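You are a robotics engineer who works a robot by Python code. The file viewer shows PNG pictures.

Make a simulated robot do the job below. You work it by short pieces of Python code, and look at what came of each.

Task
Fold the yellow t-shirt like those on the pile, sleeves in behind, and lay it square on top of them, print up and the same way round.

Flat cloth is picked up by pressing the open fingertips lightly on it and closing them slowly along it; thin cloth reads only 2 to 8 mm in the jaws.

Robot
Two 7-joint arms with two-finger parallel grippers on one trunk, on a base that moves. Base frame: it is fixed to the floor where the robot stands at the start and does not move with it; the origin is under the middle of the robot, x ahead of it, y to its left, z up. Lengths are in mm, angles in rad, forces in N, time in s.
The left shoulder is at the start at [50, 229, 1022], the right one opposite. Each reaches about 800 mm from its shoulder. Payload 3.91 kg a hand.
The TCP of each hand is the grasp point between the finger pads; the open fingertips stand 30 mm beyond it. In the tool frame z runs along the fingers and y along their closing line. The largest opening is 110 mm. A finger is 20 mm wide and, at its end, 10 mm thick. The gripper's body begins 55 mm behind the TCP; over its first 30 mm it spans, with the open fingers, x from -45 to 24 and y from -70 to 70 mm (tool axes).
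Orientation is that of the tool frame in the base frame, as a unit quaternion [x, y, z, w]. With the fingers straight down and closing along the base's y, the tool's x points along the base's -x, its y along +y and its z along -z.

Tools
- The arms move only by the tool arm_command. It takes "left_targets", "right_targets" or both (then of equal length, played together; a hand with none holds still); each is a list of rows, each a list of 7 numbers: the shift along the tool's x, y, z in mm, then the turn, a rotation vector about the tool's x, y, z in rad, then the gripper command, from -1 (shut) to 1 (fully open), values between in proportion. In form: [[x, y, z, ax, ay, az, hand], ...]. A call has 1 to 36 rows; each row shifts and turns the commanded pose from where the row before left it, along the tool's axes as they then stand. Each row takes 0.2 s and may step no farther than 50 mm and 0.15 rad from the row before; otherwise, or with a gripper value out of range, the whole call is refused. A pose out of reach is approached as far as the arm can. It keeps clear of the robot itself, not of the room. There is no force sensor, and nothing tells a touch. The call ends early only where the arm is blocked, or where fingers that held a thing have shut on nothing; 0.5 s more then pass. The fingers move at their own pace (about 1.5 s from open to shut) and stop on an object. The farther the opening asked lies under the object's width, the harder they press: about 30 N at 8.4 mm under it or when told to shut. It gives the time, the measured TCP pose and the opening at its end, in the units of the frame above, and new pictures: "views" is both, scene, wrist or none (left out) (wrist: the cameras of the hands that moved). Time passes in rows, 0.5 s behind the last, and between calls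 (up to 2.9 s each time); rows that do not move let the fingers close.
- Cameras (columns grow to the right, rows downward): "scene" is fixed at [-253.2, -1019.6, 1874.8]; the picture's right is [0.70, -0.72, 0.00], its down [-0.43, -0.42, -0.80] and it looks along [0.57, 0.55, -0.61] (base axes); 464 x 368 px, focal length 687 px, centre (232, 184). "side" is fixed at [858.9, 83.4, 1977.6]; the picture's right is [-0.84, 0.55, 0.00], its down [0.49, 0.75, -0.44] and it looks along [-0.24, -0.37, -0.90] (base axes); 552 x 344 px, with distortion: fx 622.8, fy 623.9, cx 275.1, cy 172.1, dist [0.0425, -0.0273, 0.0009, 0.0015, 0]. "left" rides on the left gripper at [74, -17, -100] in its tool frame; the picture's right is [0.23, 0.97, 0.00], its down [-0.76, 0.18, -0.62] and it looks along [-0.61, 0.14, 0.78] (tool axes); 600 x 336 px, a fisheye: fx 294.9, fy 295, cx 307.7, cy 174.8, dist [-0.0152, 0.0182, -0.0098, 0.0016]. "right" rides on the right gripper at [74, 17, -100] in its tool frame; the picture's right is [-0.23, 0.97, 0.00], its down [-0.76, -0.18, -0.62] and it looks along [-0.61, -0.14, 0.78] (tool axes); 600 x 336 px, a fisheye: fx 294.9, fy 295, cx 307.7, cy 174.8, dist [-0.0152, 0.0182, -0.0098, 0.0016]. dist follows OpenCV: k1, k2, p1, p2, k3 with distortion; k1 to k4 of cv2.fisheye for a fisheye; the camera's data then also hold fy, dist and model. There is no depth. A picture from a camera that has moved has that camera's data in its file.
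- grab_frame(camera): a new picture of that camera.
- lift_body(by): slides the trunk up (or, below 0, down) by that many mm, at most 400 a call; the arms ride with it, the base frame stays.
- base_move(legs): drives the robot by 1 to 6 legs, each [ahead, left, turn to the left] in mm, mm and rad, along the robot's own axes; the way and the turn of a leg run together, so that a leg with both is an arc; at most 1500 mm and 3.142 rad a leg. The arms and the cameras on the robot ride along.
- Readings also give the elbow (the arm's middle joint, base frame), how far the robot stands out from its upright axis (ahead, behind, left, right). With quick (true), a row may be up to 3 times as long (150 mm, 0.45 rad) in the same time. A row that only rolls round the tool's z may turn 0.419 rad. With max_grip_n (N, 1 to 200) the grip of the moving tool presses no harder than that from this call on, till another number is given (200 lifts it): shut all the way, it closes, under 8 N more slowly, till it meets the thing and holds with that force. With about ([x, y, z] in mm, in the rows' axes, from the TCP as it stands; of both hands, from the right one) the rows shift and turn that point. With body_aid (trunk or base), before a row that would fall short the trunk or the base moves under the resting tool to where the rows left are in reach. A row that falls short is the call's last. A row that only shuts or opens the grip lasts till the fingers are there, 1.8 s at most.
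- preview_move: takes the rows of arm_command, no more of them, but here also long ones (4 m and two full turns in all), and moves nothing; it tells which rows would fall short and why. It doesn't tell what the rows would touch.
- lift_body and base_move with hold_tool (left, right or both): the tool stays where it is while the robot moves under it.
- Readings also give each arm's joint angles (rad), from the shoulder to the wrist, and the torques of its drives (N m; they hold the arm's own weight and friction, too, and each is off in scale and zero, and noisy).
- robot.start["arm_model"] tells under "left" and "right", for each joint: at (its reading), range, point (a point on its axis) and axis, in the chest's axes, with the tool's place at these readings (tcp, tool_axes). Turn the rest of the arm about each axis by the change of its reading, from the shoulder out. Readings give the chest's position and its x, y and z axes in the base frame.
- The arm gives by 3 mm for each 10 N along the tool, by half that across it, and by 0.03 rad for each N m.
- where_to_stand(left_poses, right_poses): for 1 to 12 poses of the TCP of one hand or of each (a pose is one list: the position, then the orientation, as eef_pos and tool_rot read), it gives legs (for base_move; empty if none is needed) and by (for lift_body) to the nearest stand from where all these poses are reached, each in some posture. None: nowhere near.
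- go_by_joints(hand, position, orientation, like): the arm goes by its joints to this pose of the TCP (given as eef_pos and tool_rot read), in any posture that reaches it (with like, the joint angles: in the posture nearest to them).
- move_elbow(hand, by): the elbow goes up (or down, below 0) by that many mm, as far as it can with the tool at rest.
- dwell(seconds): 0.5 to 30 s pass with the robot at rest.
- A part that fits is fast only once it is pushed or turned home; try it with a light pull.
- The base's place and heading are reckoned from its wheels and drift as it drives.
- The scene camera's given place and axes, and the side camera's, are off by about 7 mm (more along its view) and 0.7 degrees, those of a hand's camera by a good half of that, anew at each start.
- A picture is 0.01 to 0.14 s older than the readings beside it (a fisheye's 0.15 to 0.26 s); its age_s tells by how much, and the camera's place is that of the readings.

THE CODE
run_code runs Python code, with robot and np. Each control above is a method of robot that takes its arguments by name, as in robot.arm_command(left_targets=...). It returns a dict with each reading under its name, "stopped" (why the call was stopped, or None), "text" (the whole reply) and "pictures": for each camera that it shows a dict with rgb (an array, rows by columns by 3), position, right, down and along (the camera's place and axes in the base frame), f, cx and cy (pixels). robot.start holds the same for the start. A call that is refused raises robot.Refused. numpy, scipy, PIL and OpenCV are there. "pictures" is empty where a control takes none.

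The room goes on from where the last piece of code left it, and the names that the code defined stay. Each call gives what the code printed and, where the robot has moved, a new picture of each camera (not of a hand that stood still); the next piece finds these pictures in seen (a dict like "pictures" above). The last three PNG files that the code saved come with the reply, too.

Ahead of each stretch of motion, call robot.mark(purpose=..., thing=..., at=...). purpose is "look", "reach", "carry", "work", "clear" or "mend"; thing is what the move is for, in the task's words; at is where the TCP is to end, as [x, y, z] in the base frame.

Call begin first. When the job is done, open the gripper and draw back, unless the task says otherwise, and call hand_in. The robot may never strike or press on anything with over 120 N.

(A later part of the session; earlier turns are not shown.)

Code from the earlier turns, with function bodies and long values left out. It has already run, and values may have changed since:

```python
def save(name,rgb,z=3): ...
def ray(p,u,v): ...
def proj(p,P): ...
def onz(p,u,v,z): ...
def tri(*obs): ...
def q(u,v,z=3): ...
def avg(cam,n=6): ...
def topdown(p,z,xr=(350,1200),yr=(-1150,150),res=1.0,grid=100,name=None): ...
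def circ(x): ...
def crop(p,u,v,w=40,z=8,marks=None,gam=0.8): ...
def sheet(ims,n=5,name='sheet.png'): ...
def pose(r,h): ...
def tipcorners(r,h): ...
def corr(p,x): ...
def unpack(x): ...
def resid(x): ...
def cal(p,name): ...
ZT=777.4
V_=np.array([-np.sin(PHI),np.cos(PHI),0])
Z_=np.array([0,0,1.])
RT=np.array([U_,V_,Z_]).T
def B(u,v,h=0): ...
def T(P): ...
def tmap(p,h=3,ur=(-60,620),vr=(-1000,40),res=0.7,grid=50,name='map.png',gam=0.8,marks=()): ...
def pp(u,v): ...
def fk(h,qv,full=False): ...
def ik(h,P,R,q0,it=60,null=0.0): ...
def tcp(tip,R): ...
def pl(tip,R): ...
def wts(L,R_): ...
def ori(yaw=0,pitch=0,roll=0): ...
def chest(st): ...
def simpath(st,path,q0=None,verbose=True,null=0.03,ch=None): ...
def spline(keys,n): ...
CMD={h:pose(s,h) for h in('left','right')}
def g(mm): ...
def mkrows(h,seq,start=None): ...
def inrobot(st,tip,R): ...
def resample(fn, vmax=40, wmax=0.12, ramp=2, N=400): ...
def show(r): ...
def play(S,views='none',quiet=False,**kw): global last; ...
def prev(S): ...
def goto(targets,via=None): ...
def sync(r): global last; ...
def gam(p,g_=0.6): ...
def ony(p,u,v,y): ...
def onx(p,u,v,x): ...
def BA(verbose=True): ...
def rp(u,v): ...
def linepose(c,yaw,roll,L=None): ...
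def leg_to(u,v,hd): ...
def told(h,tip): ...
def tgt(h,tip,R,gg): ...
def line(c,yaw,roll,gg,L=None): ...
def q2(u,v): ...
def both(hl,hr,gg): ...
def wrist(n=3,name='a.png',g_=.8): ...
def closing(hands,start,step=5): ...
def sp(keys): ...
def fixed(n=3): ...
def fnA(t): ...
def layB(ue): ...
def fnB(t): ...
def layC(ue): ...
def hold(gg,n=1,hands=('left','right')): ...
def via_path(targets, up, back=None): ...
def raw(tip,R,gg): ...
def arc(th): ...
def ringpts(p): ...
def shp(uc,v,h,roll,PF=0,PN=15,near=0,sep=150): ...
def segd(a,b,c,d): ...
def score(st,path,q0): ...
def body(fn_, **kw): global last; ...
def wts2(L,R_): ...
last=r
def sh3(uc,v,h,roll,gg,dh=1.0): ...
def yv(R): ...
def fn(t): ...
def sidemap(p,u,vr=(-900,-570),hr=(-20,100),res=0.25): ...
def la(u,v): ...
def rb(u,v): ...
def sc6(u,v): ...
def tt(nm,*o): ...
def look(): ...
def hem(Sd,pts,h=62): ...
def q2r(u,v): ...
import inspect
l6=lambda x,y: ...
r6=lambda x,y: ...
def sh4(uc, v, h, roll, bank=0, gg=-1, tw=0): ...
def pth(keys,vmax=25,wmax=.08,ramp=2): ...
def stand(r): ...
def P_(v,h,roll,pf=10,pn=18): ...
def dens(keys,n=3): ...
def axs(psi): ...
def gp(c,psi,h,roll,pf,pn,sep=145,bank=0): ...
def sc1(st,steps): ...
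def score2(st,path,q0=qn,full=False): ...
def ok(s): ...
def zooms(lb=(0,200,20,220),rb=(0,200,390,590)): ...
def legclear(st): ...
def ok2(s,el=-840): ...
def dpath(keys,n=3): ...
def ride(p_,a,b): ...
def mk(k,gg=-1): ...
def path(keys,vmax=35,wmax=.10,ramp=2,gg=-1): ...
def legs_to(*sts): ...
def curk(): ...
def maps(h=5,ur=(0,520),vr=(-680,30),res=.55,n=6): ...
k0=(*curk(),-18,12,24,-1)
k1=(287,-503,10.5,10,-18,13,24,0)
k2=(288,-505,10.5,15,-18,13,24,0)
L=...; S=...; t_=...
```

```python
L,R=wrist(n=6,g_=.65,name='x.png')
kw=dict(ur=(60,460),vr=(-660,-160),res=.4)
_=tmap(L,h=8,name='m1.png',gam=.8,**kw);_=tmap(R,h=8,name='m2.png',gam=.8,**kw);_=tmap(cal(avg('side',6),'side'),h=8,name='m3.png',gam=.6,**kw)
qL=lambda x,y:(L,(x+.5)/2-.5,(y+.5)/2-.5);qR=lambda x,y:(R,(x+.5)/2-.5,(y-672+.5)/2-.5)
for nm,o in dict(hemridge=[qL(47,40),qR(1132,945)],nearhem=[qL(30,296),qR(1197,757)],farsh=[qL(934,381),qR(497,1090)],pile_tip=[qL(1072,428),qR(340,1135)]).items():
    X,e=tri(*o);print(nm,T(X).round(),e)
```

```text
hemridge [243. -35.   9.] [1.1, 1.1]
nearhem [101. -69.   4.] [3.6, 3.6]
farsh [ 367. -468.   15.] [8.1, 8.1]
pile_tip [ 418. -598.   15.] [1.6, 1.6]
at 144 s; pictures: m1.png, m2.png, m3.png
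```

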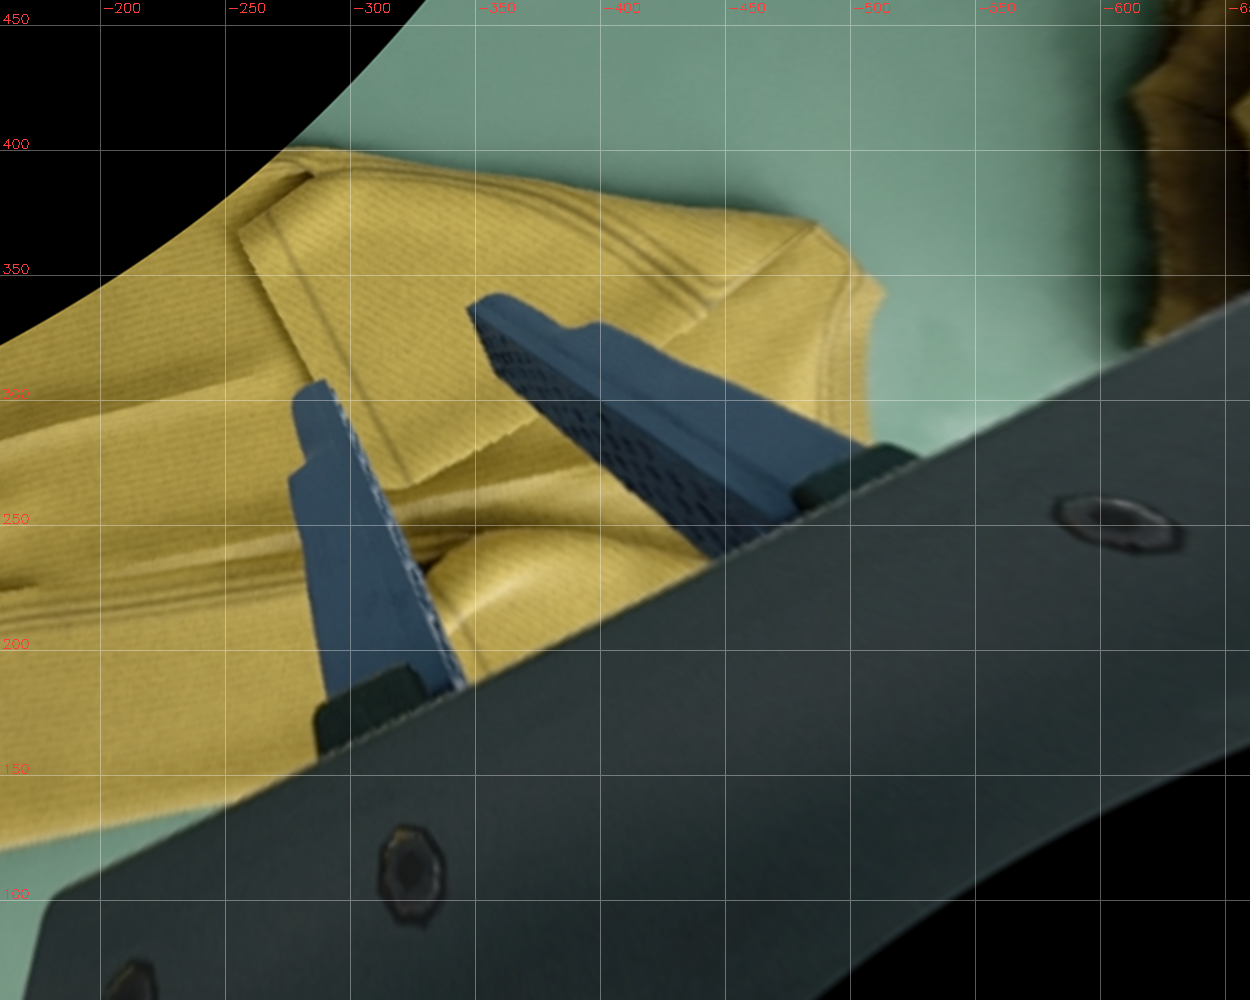

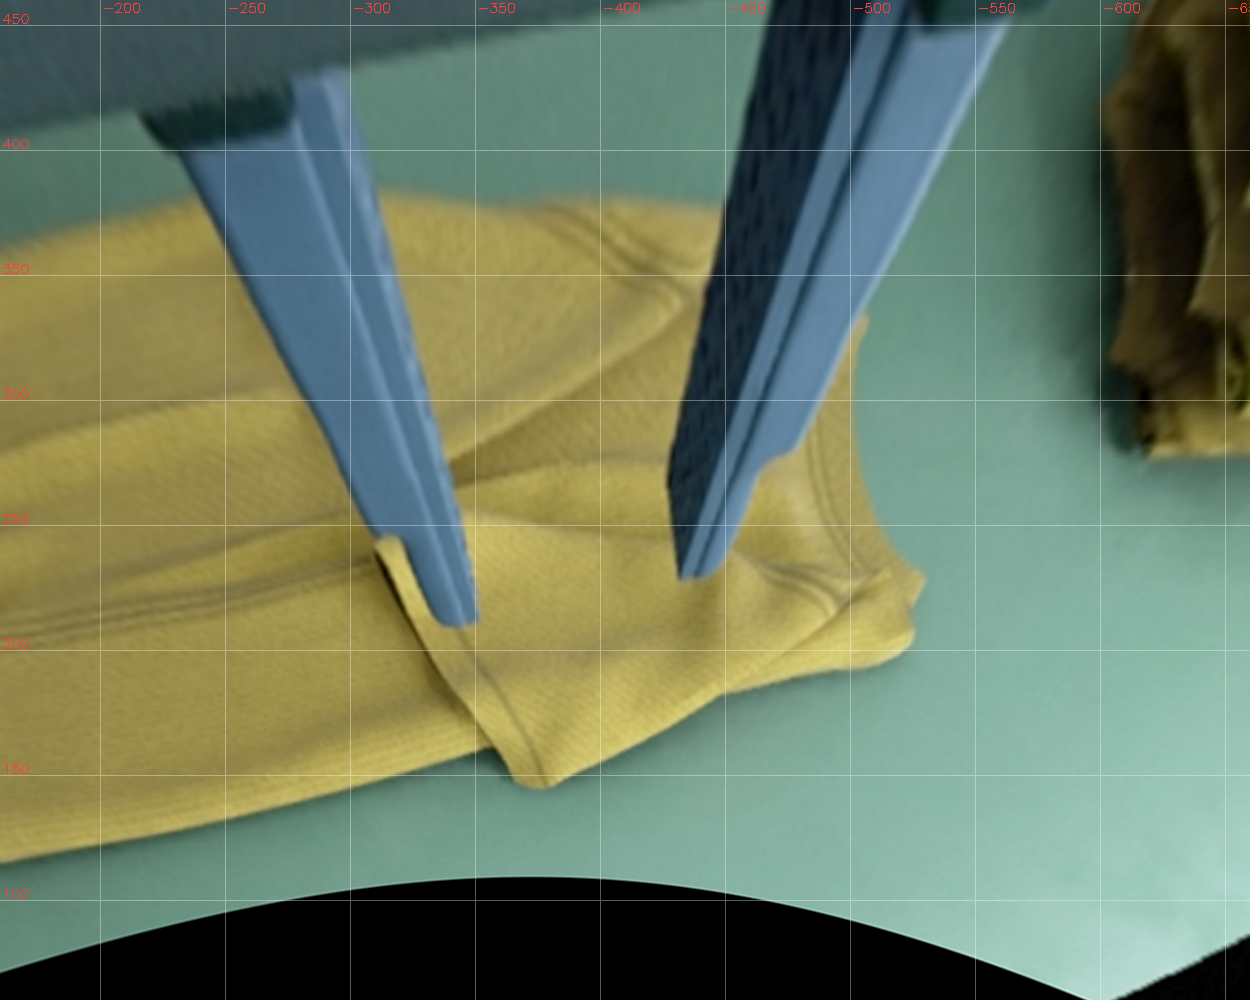

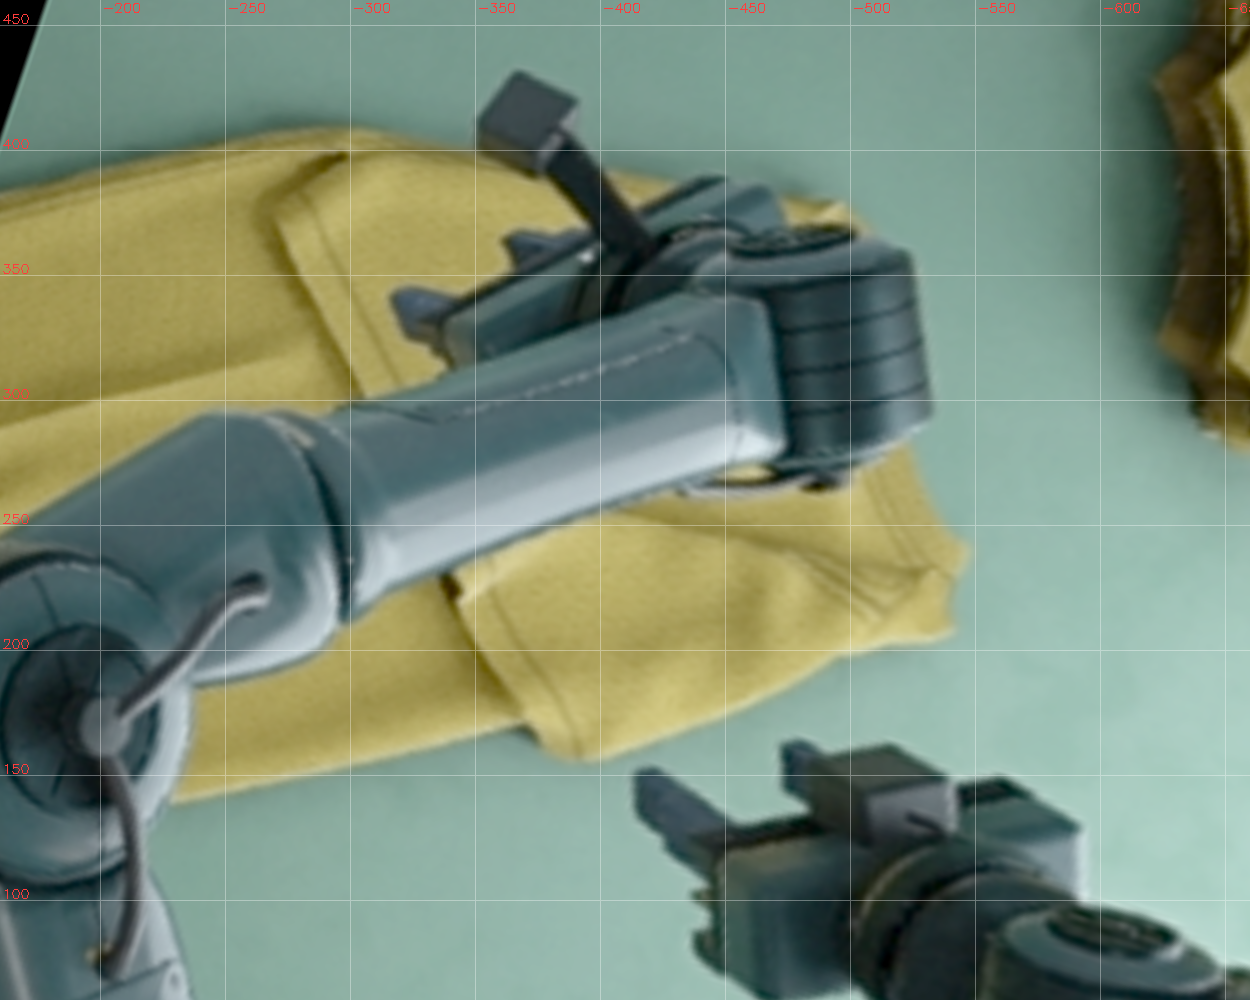

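```python
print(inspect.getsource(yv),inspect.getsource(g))
def tb(R_): return (R_[:,2]@RT).round(2),(R_[:,1]@RT).round(2),(R_[:,0]@RT).round(2)
RL=ori(208.5,0,0);print(tb(RL))
for rl in(8,-8):print(rl,tb(ori(-76,0,rl)))
RR=ori(-76,0,-8)
if (RR[:,2]@RT)[0]>0: RR=ori(-76,0,8)
print('use',tb(RR))
ac=np.array([np.cos(np.radians(14)),np.sin(np.radians(14))])
inR=np.array([166.5,-386.]);cR=inR-ac*15
tg={'left':raw((297.6,-300.5,16),RL,g(32)),'right':raw((*cR,14),RR,g(30))}
S=resample(via_path(tg,{'left':-Z_*5,'right':Z_*0},{'left':Z_*45,'right':Z_*70}),vmax=30,wmax=.14)
t_=prev(S);print(len(S),t_)
if 'every row' in t_:
    robot.mark(purpose='mend',thing='yellow t-shirt',at=[float(x) for x in B(298,-300,36)])
    play(S);L,R=wrist(g_=.65)
```

```text
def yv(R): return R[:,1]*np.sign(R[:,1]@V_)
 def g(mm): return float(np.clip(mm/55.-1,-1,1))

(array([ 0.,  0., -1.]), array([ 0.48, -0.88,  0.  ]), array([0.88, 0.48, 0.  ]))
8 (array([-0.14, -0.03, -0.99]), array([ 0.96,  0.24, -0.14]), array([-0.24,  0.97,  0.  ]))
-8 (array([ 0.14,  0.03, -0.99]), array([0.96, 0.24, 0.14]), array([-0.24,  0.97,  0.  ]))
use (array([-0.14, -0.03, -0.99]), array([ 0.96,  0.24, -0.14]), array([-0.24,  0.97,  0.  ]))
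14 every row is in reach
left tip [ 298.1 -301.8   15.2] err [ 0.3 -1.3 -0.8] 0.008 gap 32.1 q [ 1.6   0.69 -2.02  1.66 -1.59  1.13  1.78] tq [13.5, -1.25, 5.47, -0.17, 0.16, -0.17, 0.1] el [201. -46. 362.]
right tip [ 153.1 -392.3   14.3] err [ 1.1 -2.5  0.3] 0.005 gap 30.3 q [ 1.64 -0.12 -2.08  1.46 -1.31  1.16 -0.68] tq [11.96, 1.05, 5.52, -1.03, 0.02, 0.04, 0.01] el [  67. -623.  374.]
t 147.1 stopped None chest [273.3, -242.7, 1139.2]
at 147 s; pictures: scene, right, left, side, a.png
```

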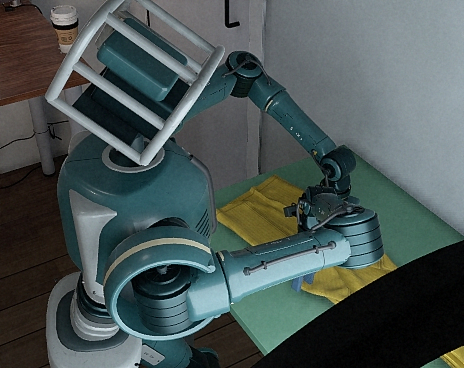

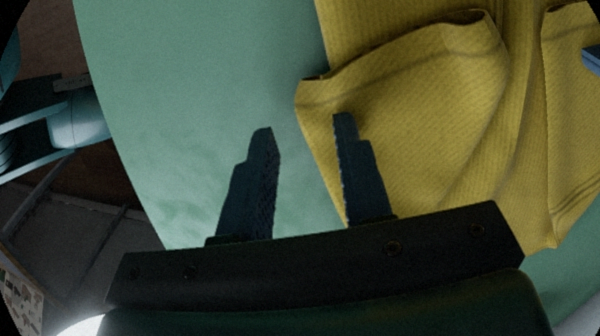

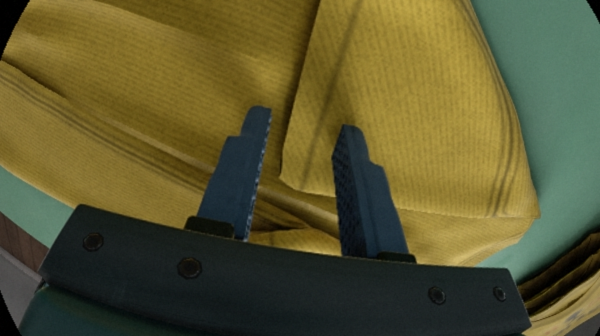

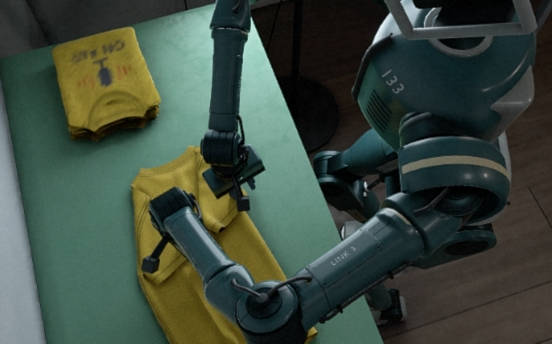

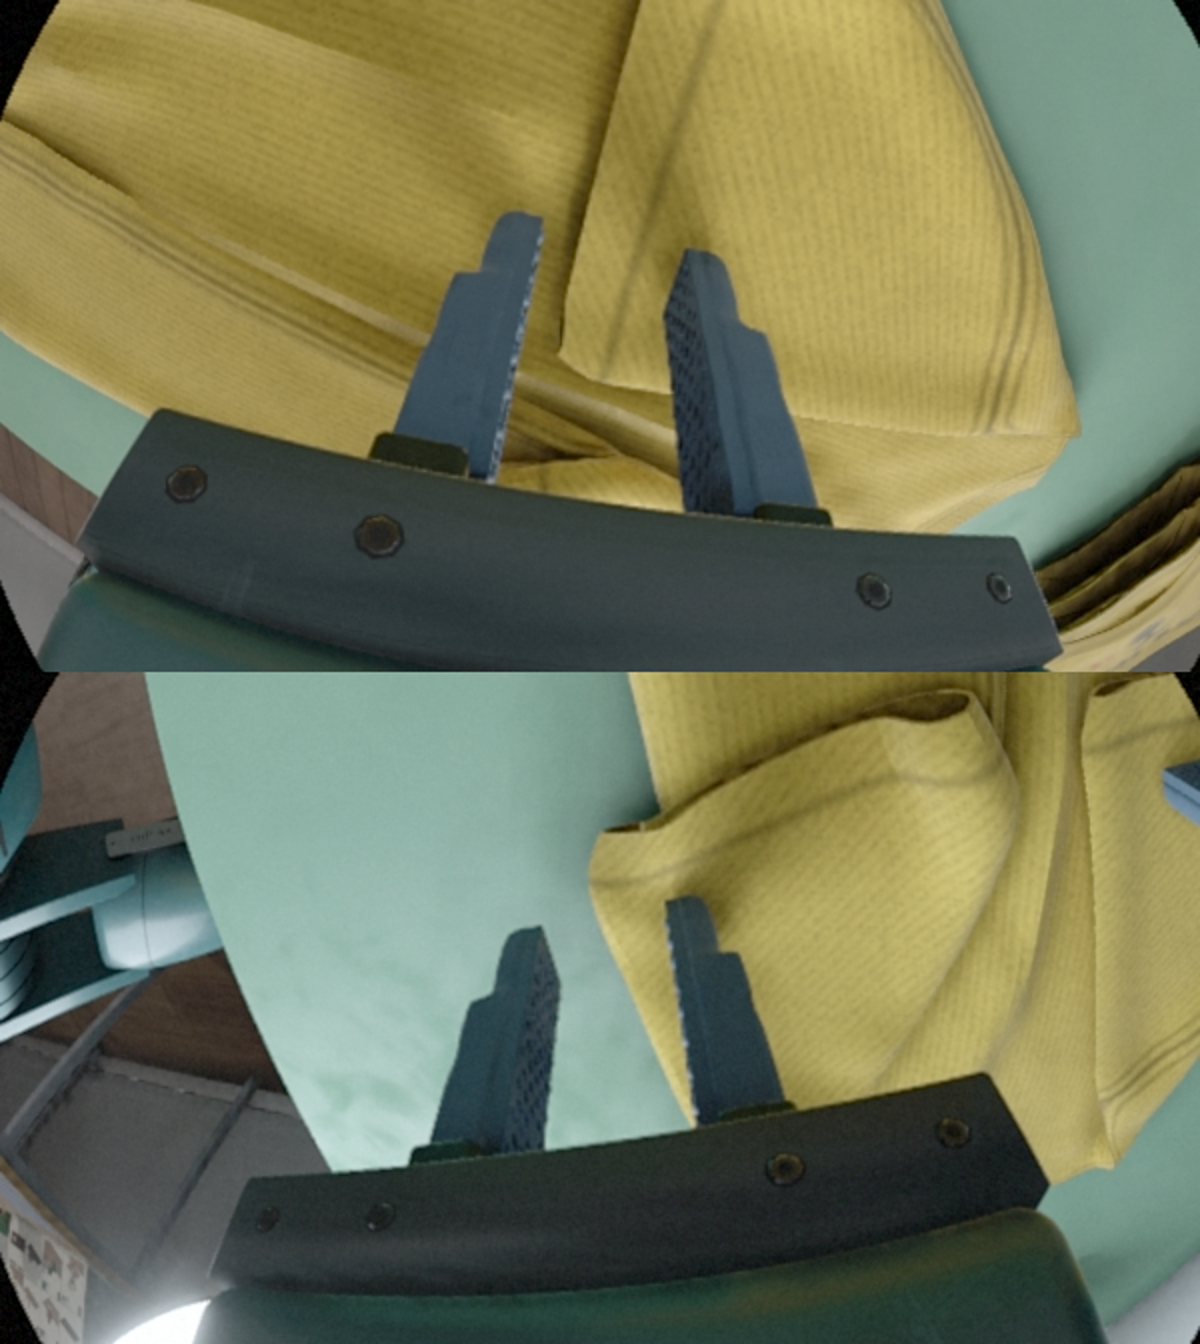

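```python
Lb,Rb=L,R
def px(c,x,y,right=False): return (c,(x+.5)/2-.5,((y-672 if right else y)+.5)/2-.5)
o=dict(farTop=[px(L,560,357),px(R,1088,697,1)],farTopStitch=[px(L,606,379),px(R,1083,752,1)],farShPt=[px(L,990,434),px(R,1102,1093,1)])
for nm,x in o.items():
    X,e=tri(*x);print(nm,T(X).round(1),e)
for hh in(4,8,12):
    f=lambda c,x,y,r_=0:T(onz(*px(c,x,y,r_),ZT+hh))[:2].round(1).tolist()
    print(hh,'far hem',f(L,560,357),f(L,575,250),f(L,600,150),'| near tip',f(R,597,835,1),f(R,590,888,1),f(R,640,1005,1),'body edge',f(R,660,810,1),f(R,632,680,1))
kw=dict(ur=(110,350),vr=(-460,-230),res=.22,grid=10)
_=tmap(L,h=8,name='m1.png',gam=.8,**kw);_=tmap(R,h=8,name='m2.png',gam=.7,**kw)
```

```text
farTop [ 265.6 -310.    11.1] [2.7, 2.7]
farTopStitch [ 268.3 -324.    11.5] [2.9, 2.9]
farShPt [ 338.4 -434.1   15.7] [5.2, 5.2]
4 far hem [261.2, -316.0] [290.8, -297.2] [315.0, -284.5] | near tip [149.0, -365.7] [147.2, -381.1] [162.2, -418.9] body edge [164.5, -357.9] [156.6, -325.9]
8 far hem [263.9, -314.2] [292.6, -296.0] [316.1, -283.7] | near tip [149.7, -364.1] [147.9, -379.0] [162.4, -415.7] body edge [164.6, -356.4] [157.0, -325.4]
12 far hem [266.6, -312.4] [294.4, -294.8] [317.2, -282.8] | near tip [150.3, -362.5] [148.6, -376.9] [162.6, -412.5] body edge [164.8, -355.0] [157.4, -324.9]
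at 147 s; pictures: m1.png, m2.png
```

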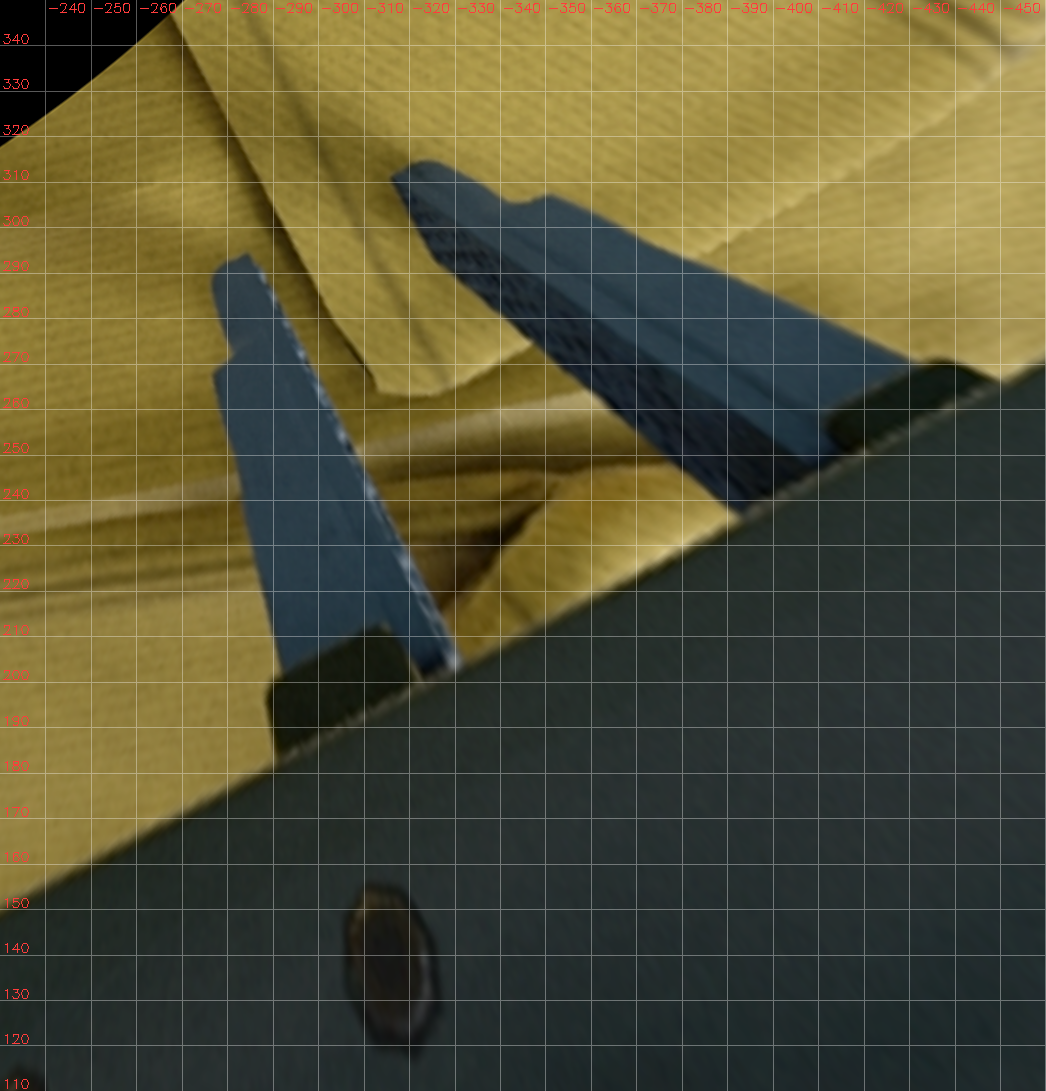

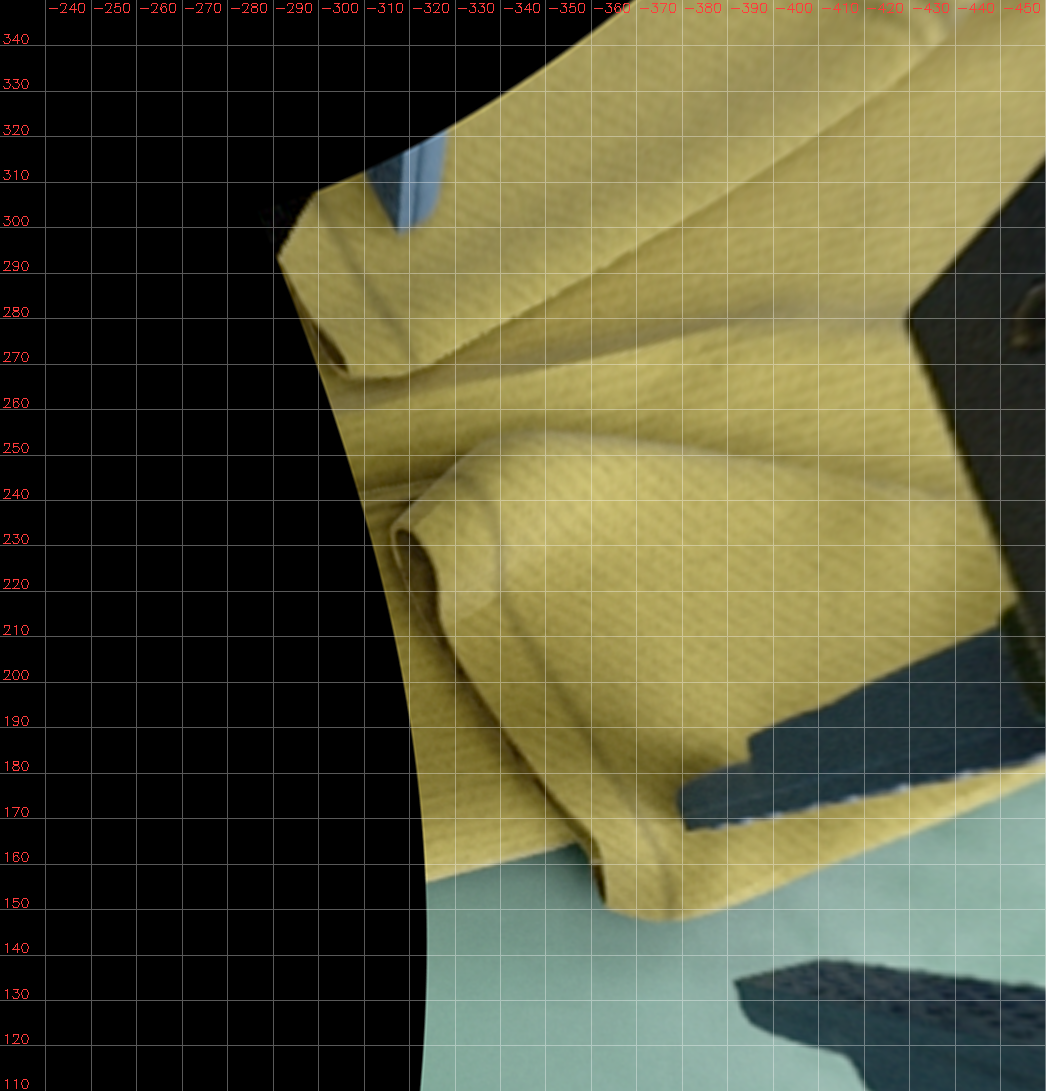

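```python
def scoop(spec,step=4.5):
    # spec: hand->(inner face point (u,v,h), R, inward unit (u,v,h), opening)
    n=int(np.ceil(max((s[3]-14)/step for s in spec.values())));S=[]
    for i in range(n+5):
        o={}
        for h,(p_,R_,nin,op) in spec.items():
            gap=lambda j:op if j<=0 else (op-(op-14)*j/n if j<=n else 3.)
            o[h]=raw(np.array(p_)-np.array(nin)*gap(i)/2,R_,g(gap(i-1)) if i-1<=n else -1)
        S.append(o)
    return S
RR=ori(-76,0,-7);nR=RR[:,1]@RT;nL=RL[:,1]@RT;print(nR,nL)
spec={'left':((305.3,-314.6,7.3),RL,nL,32),'right':((167,-385,9.5),RR,nR,30)}
S=scoop(spec)
S=resample(goto(S[0]),vmax=6,wmax=.10,ramp=1)+S[1:]
t_=prev(S);print(len(S),t_)
if 'every row' in t_:
    play(S);L,R=wrist(g_=.65)
```

```text
[0.963 0.24  0.122] [ 0.477 -0.879  0.   ]
12 every row is in reach
left tip [ 304.8 -316.1    7.9] err [-0.  -2.6  0.6] 0.013 gap 3.3 q [ 1.58  0.65 -2.01  1.6  -1.58  1.12  1.77] tq [11.53, -0.83, 4.26, -0.59, 0.27, -0.1, 0.05] el [205. -60. 355.]
right tip [ 166.9 -387.7   10.2] err [ 1.3 -2.3  0.9] 0.003 gap 2.4 q [ 1.72 -0.09 -2.16  1.65 -1.58  0.92 -0.4 ] tq [11.45, 1.38, 5.46, -1.35, -0.05, 0.01, 0.02] el [  64. -630.  398.]
t 154.8 stopped None chest [273.0, -242.7, 1139.1]
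at 155 s; pictures: scene, right, left, side, a.png
```

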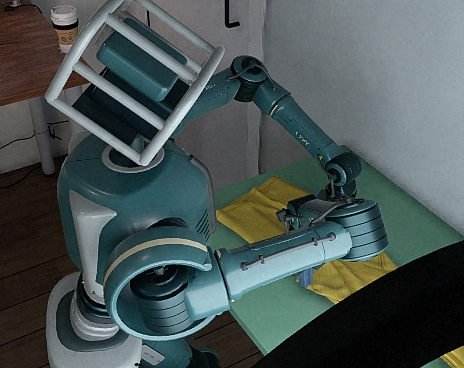

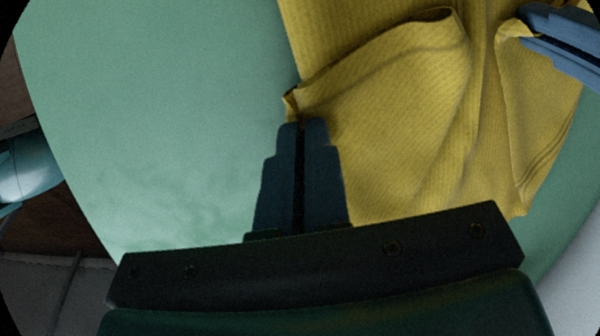

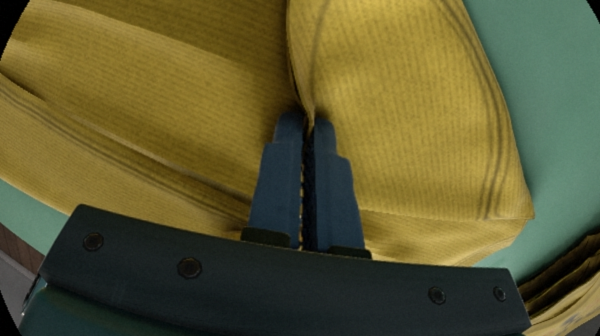

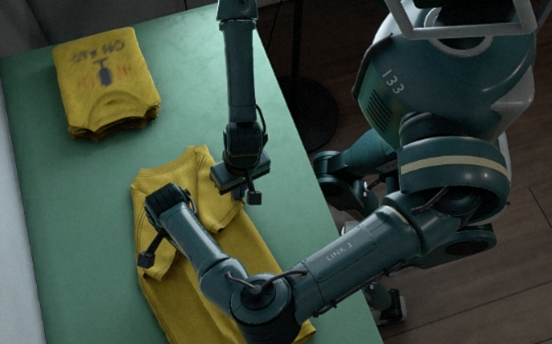

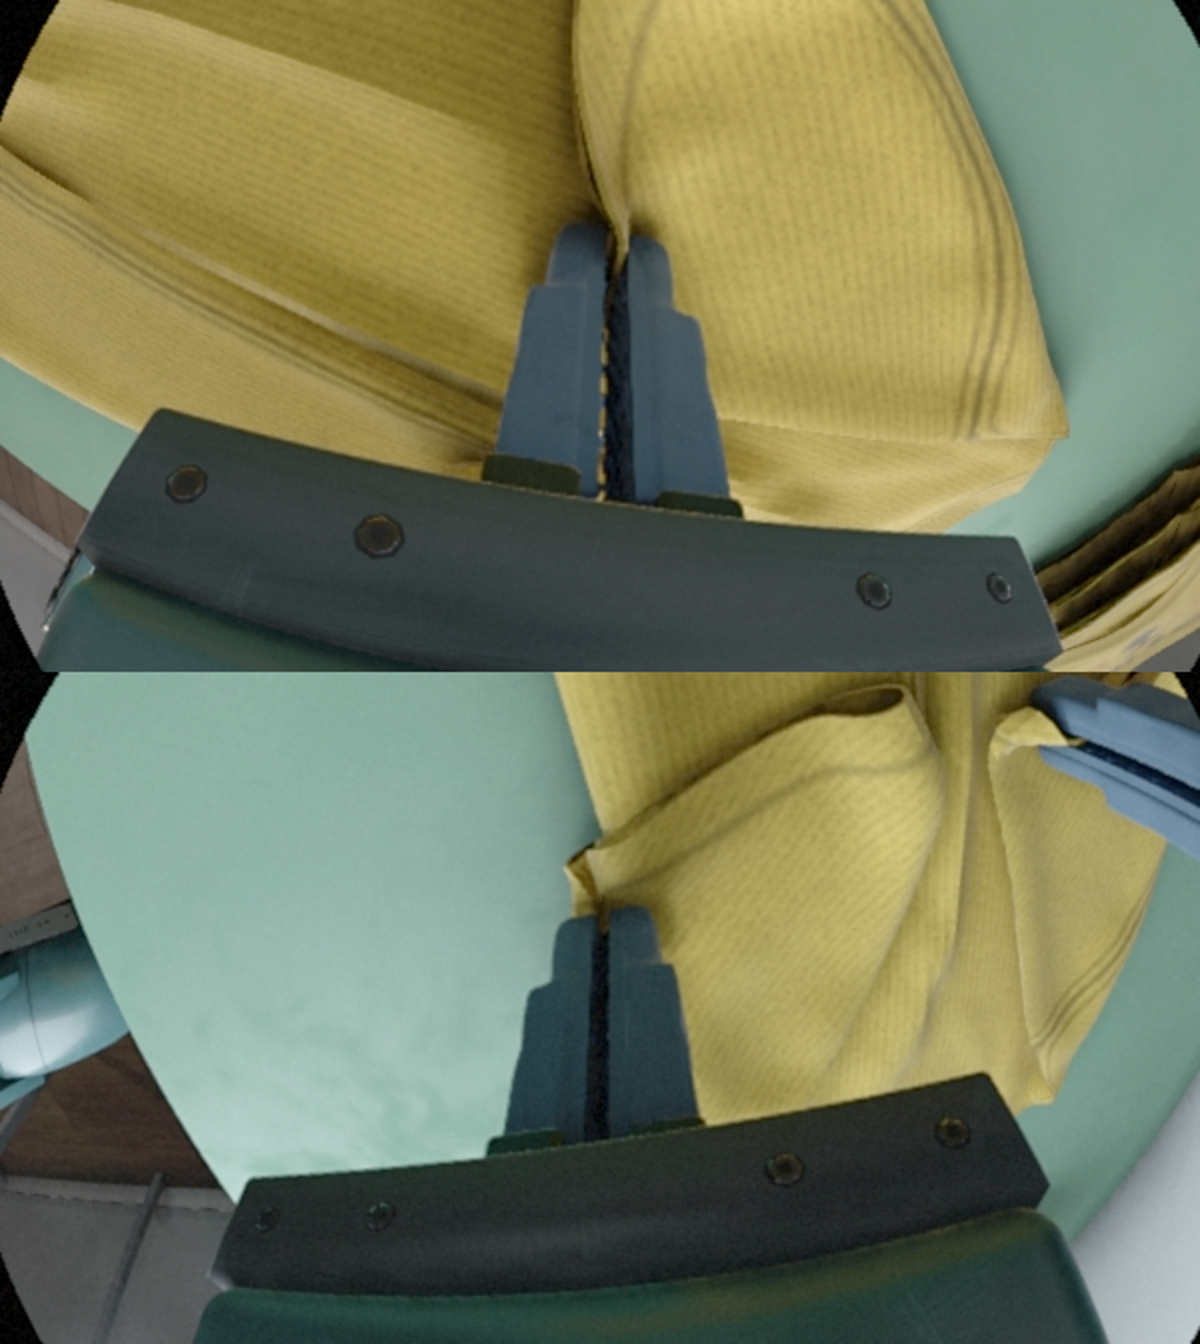

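```python
def hp(keysets,vmax=28,wmax=.12,ramp=2):
    # keysets: hand->list of (u,v,h,yaw,pitch,roll,grip mm or -1)
    fs={h:sp(k) for h,k in keysets.items()}
    def fn(t):
        o={}
        for h,f in fs.items():
            k=f(t);o[h]=raw(k[:3],ori(*k[3:6]),-1 if k[6]<=0.01 else g(k[6]))
        return o
    return resample(fn,vmax,wmax,ramp)
for y_,p_,r_ in((250,25,0),(250,-25,0),(-76,18,0),(-76,-18,0)):print(y_,p_,tb(ori(y_,p_,r_)))
kl=[(304.6,-313.3,7.3,208.5,0,0,0),(335,-318,62,222,8,0,0),(392,-322,88,242,20,0,0),(418,-316,82,250,28,-4,0),(420,-315,82,250,28,-4,0),(420,-315,82,250,28,-4,0)]
kr=[(165.6,-385.4,9.3,-76,0,-7,0),(168,-386,22,-76,0,-7,0),(195,-390,66,-76,-4,-6,0),(250,-390,86,-77,-10,-4,0),(300,-383,62,-79,-16,-2,0),(325,-378,19,-80,-18,0,0)]
print(tb(ori(*kl[-1][3:6])),tb(ori(*kr[-1][3:6])))
S=hp({'left':kl,'right':kr});print(len(S),prev(S))
```

```text
250 25 (array([-0.14, -0.4 , -0.91]), array([ 0.94, -0.34,  0.  ]), array([ 0.31,  0.85, -0.42]))
250 -25 (array([ 0.14,  0.4 , -0.91]), array([ 0.94, -0.34,  0.  ]), array([0.31, 0.85, 0.42]))
-76 18 (array([ 0.07, -0.3 , -0.95]), array([0.97, 0.24, 0.  ]), array([-0.23,  0.92, -0.31]))
-76 -18 (array([-0.07,  0.3 , -0.95]), array([0.97, 0.24, 0.  ]), array([-0.23,  0.92,  0.31]))
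(array([-0.1 , -0.46, -0.88]), array([ 0.94, -0.34,  0.07]), array([ 0.33,  0.82, -0.47])) (array([-0.05,  0.3 , -0.95]), array([0.98, 0.17, 0.  ]), array([-0.17,  0.94,  0.31]))
15 every row is in reach
at 155 s; pictures: scene, side
```

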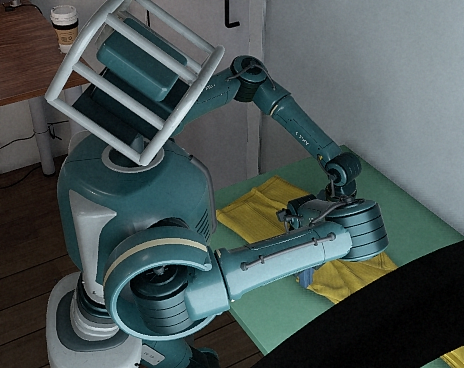

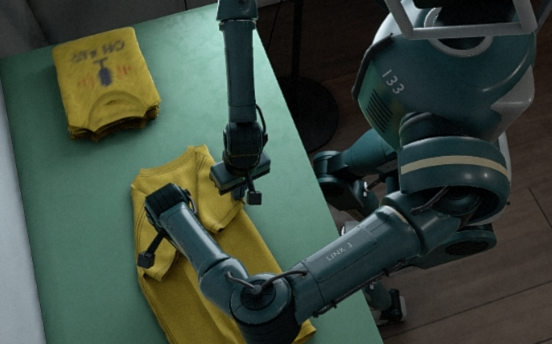

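```python
from scipy.spatial import cKDTree
def cloud(h,P,R_,gap=10):
    gx=lambda a,b,n:np.linspace(a,b,n)
    box=lambda x,y,z:np.array(np.meshgrid(x,y,z)).reshape(3,-1).T
    cy=-17 if h=='left' else 17
    pts=np.vstack([box(gx(-45,24,4),gx(-70,70,8),gx(-55,-110,3)),box(gx(-65,45,5),gx(-45,45,5),gx(-110,-200,4)),
       box(gx(-10,10,2),gx(-gap/2-14,gap/2+14,3),gx(30,-55,6)),box(gx(62,100,3),gx(cy-18,cy+18,3),gx(-92,-130,3)),box(gx(40,80,3),[cy],gx(-120,-160,3))])
    return P+pts@R_.T
def clear(S):
    return [round(cKDTree(cloud('left',*x['left'][:2])).query(cloud('right',*x['right'][:2]))[0].min()) for x in S]
c_=clear(S);print(c_)
if min(c_)>=22:
    robot.mark(purpose='work',thing='yellow t-shirt',at=[float(x) for x in B(326,-387,48)])
    play(S);L,R=wrist(g_=.65);a=cal(avg('side',5),'side');tmap(a,h=8,ur=(60,500),vr=(-620,-120),res=.42,name='m1.png',gam=.6)
```

```text
[38, 48, 68, 80, 86, 91, 96, 95, 89, 84, 74, 54, 34, 27, 28]
left tip [ 419.7 -316.8   81.3] err [-0.4 -1.9 -0.6] 0.01 gap 3.0 q [ 1.49  0.7  -1.74  1.05 -1.04  1.16  1.73] tq [14.66, -1.21, 5.64, -1.03, 0.69, -0.41, 0.02] el [200. -47. 339.]
right tip [ 326.6 -379.8   19.6] err [ 1.5 -1.7  0.7] 0.007 gap 2.4 q [ 1.37 -0.35 -1.84  0.37 -1.14  1.26 -1.42] tq [14.69, -1.25, 2.62, -1.18, 0.26, -0.07, 0.01] el [  63. -544.  301.]
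t 158.5 stopped None chest [273.7, -243.0, 1139.7]
at 159 s; pictures: scene, right, left, side, a.png, m1.png
```

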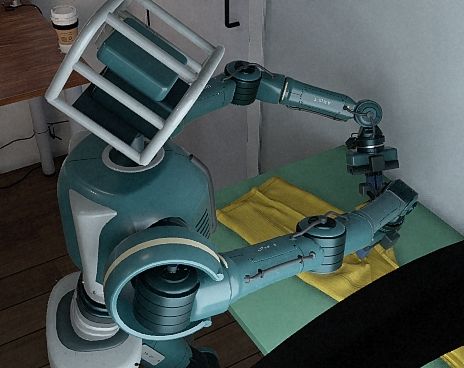

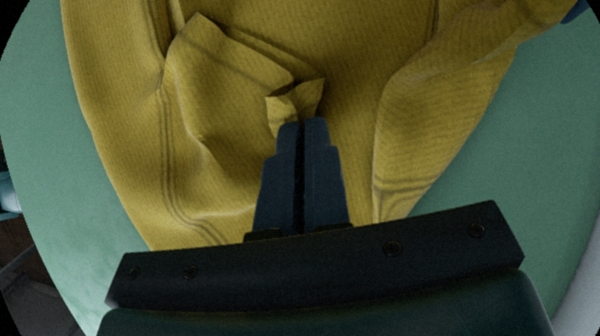

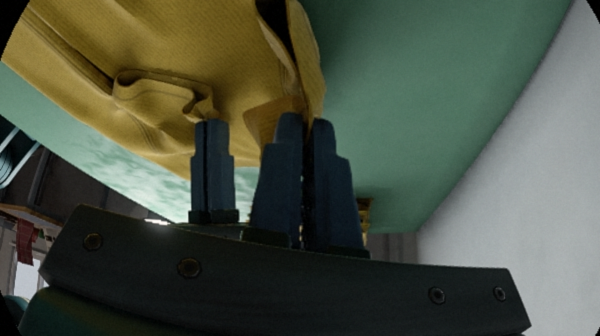

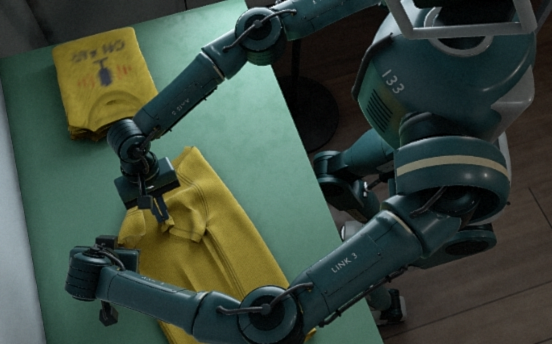

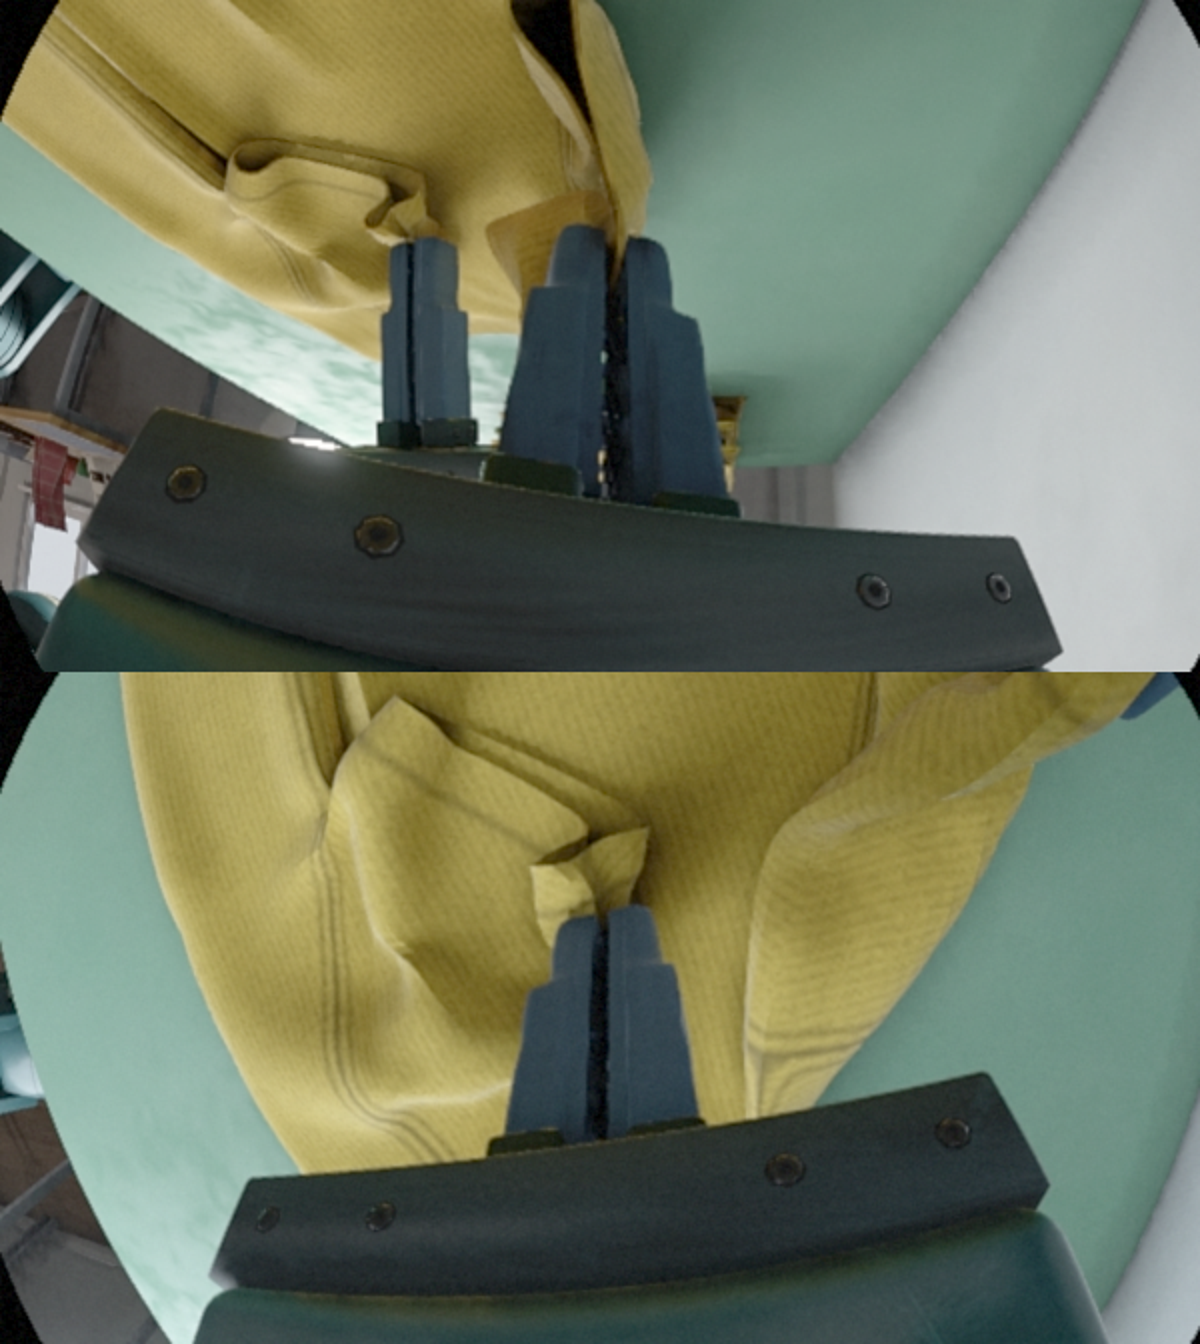

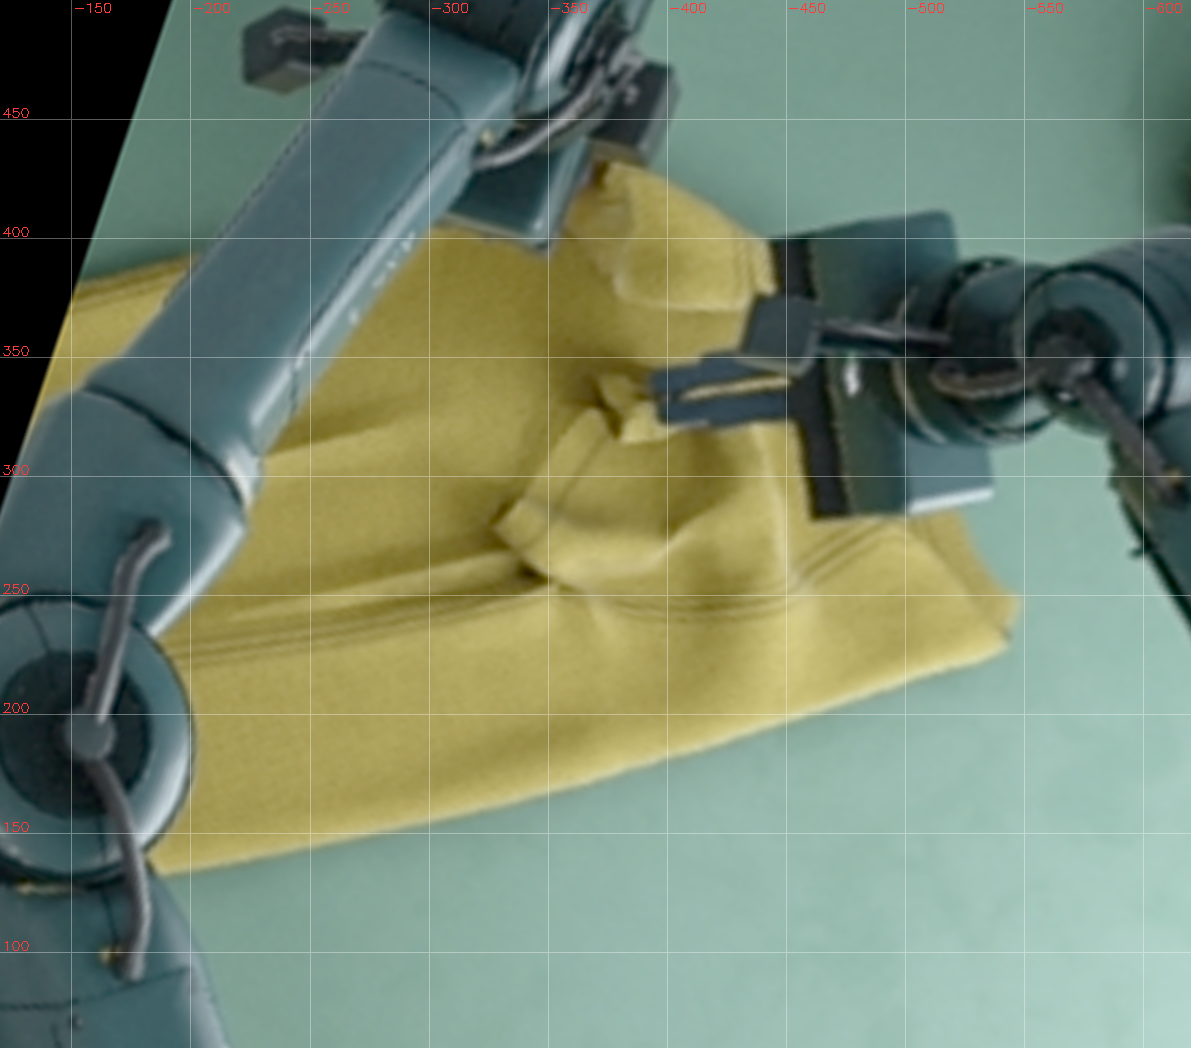

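```python
kr=[(325,-378,19,-80,-18,0,0),(323,-392,17,-86,-17,0,0),(319,-405,16,-92,-16,0,0)]
S=hp({'right':kr},vmax=10,wmax=.07,ramp=1)
S2=[{'left':(*CMD['left'],-1),**x} for x in S];print(clear(S2),prev(S))
play(S);L,R=wrist(g_=.65);a=cal(avg('side',5),'side');_=tmap(a,h=8,ur=(60,500),vr=(-620,-120),res=.42,name='m1.png',gam=.6)
```

```text
[30, 36, 42, 48, 51] every row is in reach
left tip [ 419.7 -316.7   81.2] err [-0.5 -1.8 -0.7] 0.01 gap 3.0 q [ 1.49  0.7  -1.74  1.05 -1.04  1.16  1.73] tq [15.13, -0.13, 5.86, -0.89, 0.66, -0.42, 0.01] el [200. -47. 339.]
right tip [ 320.3 -407.1   17.1] err [ 1.2 -2.1  1.1] 0.003 gap 2.1 q [ 1.43 -0.16 -1.89  0.74 -1.19  1.12 -1.06] tq [14.68, -0.57, 4.23, -1.63, 0.15, -0.12, 0.02] el [  65. -607.  315.]
t 160.0 stopped None chest [273.8, -243.0, 1139.7]
at 160 s; pictures: scene, right, side, a.png, m1.png
```

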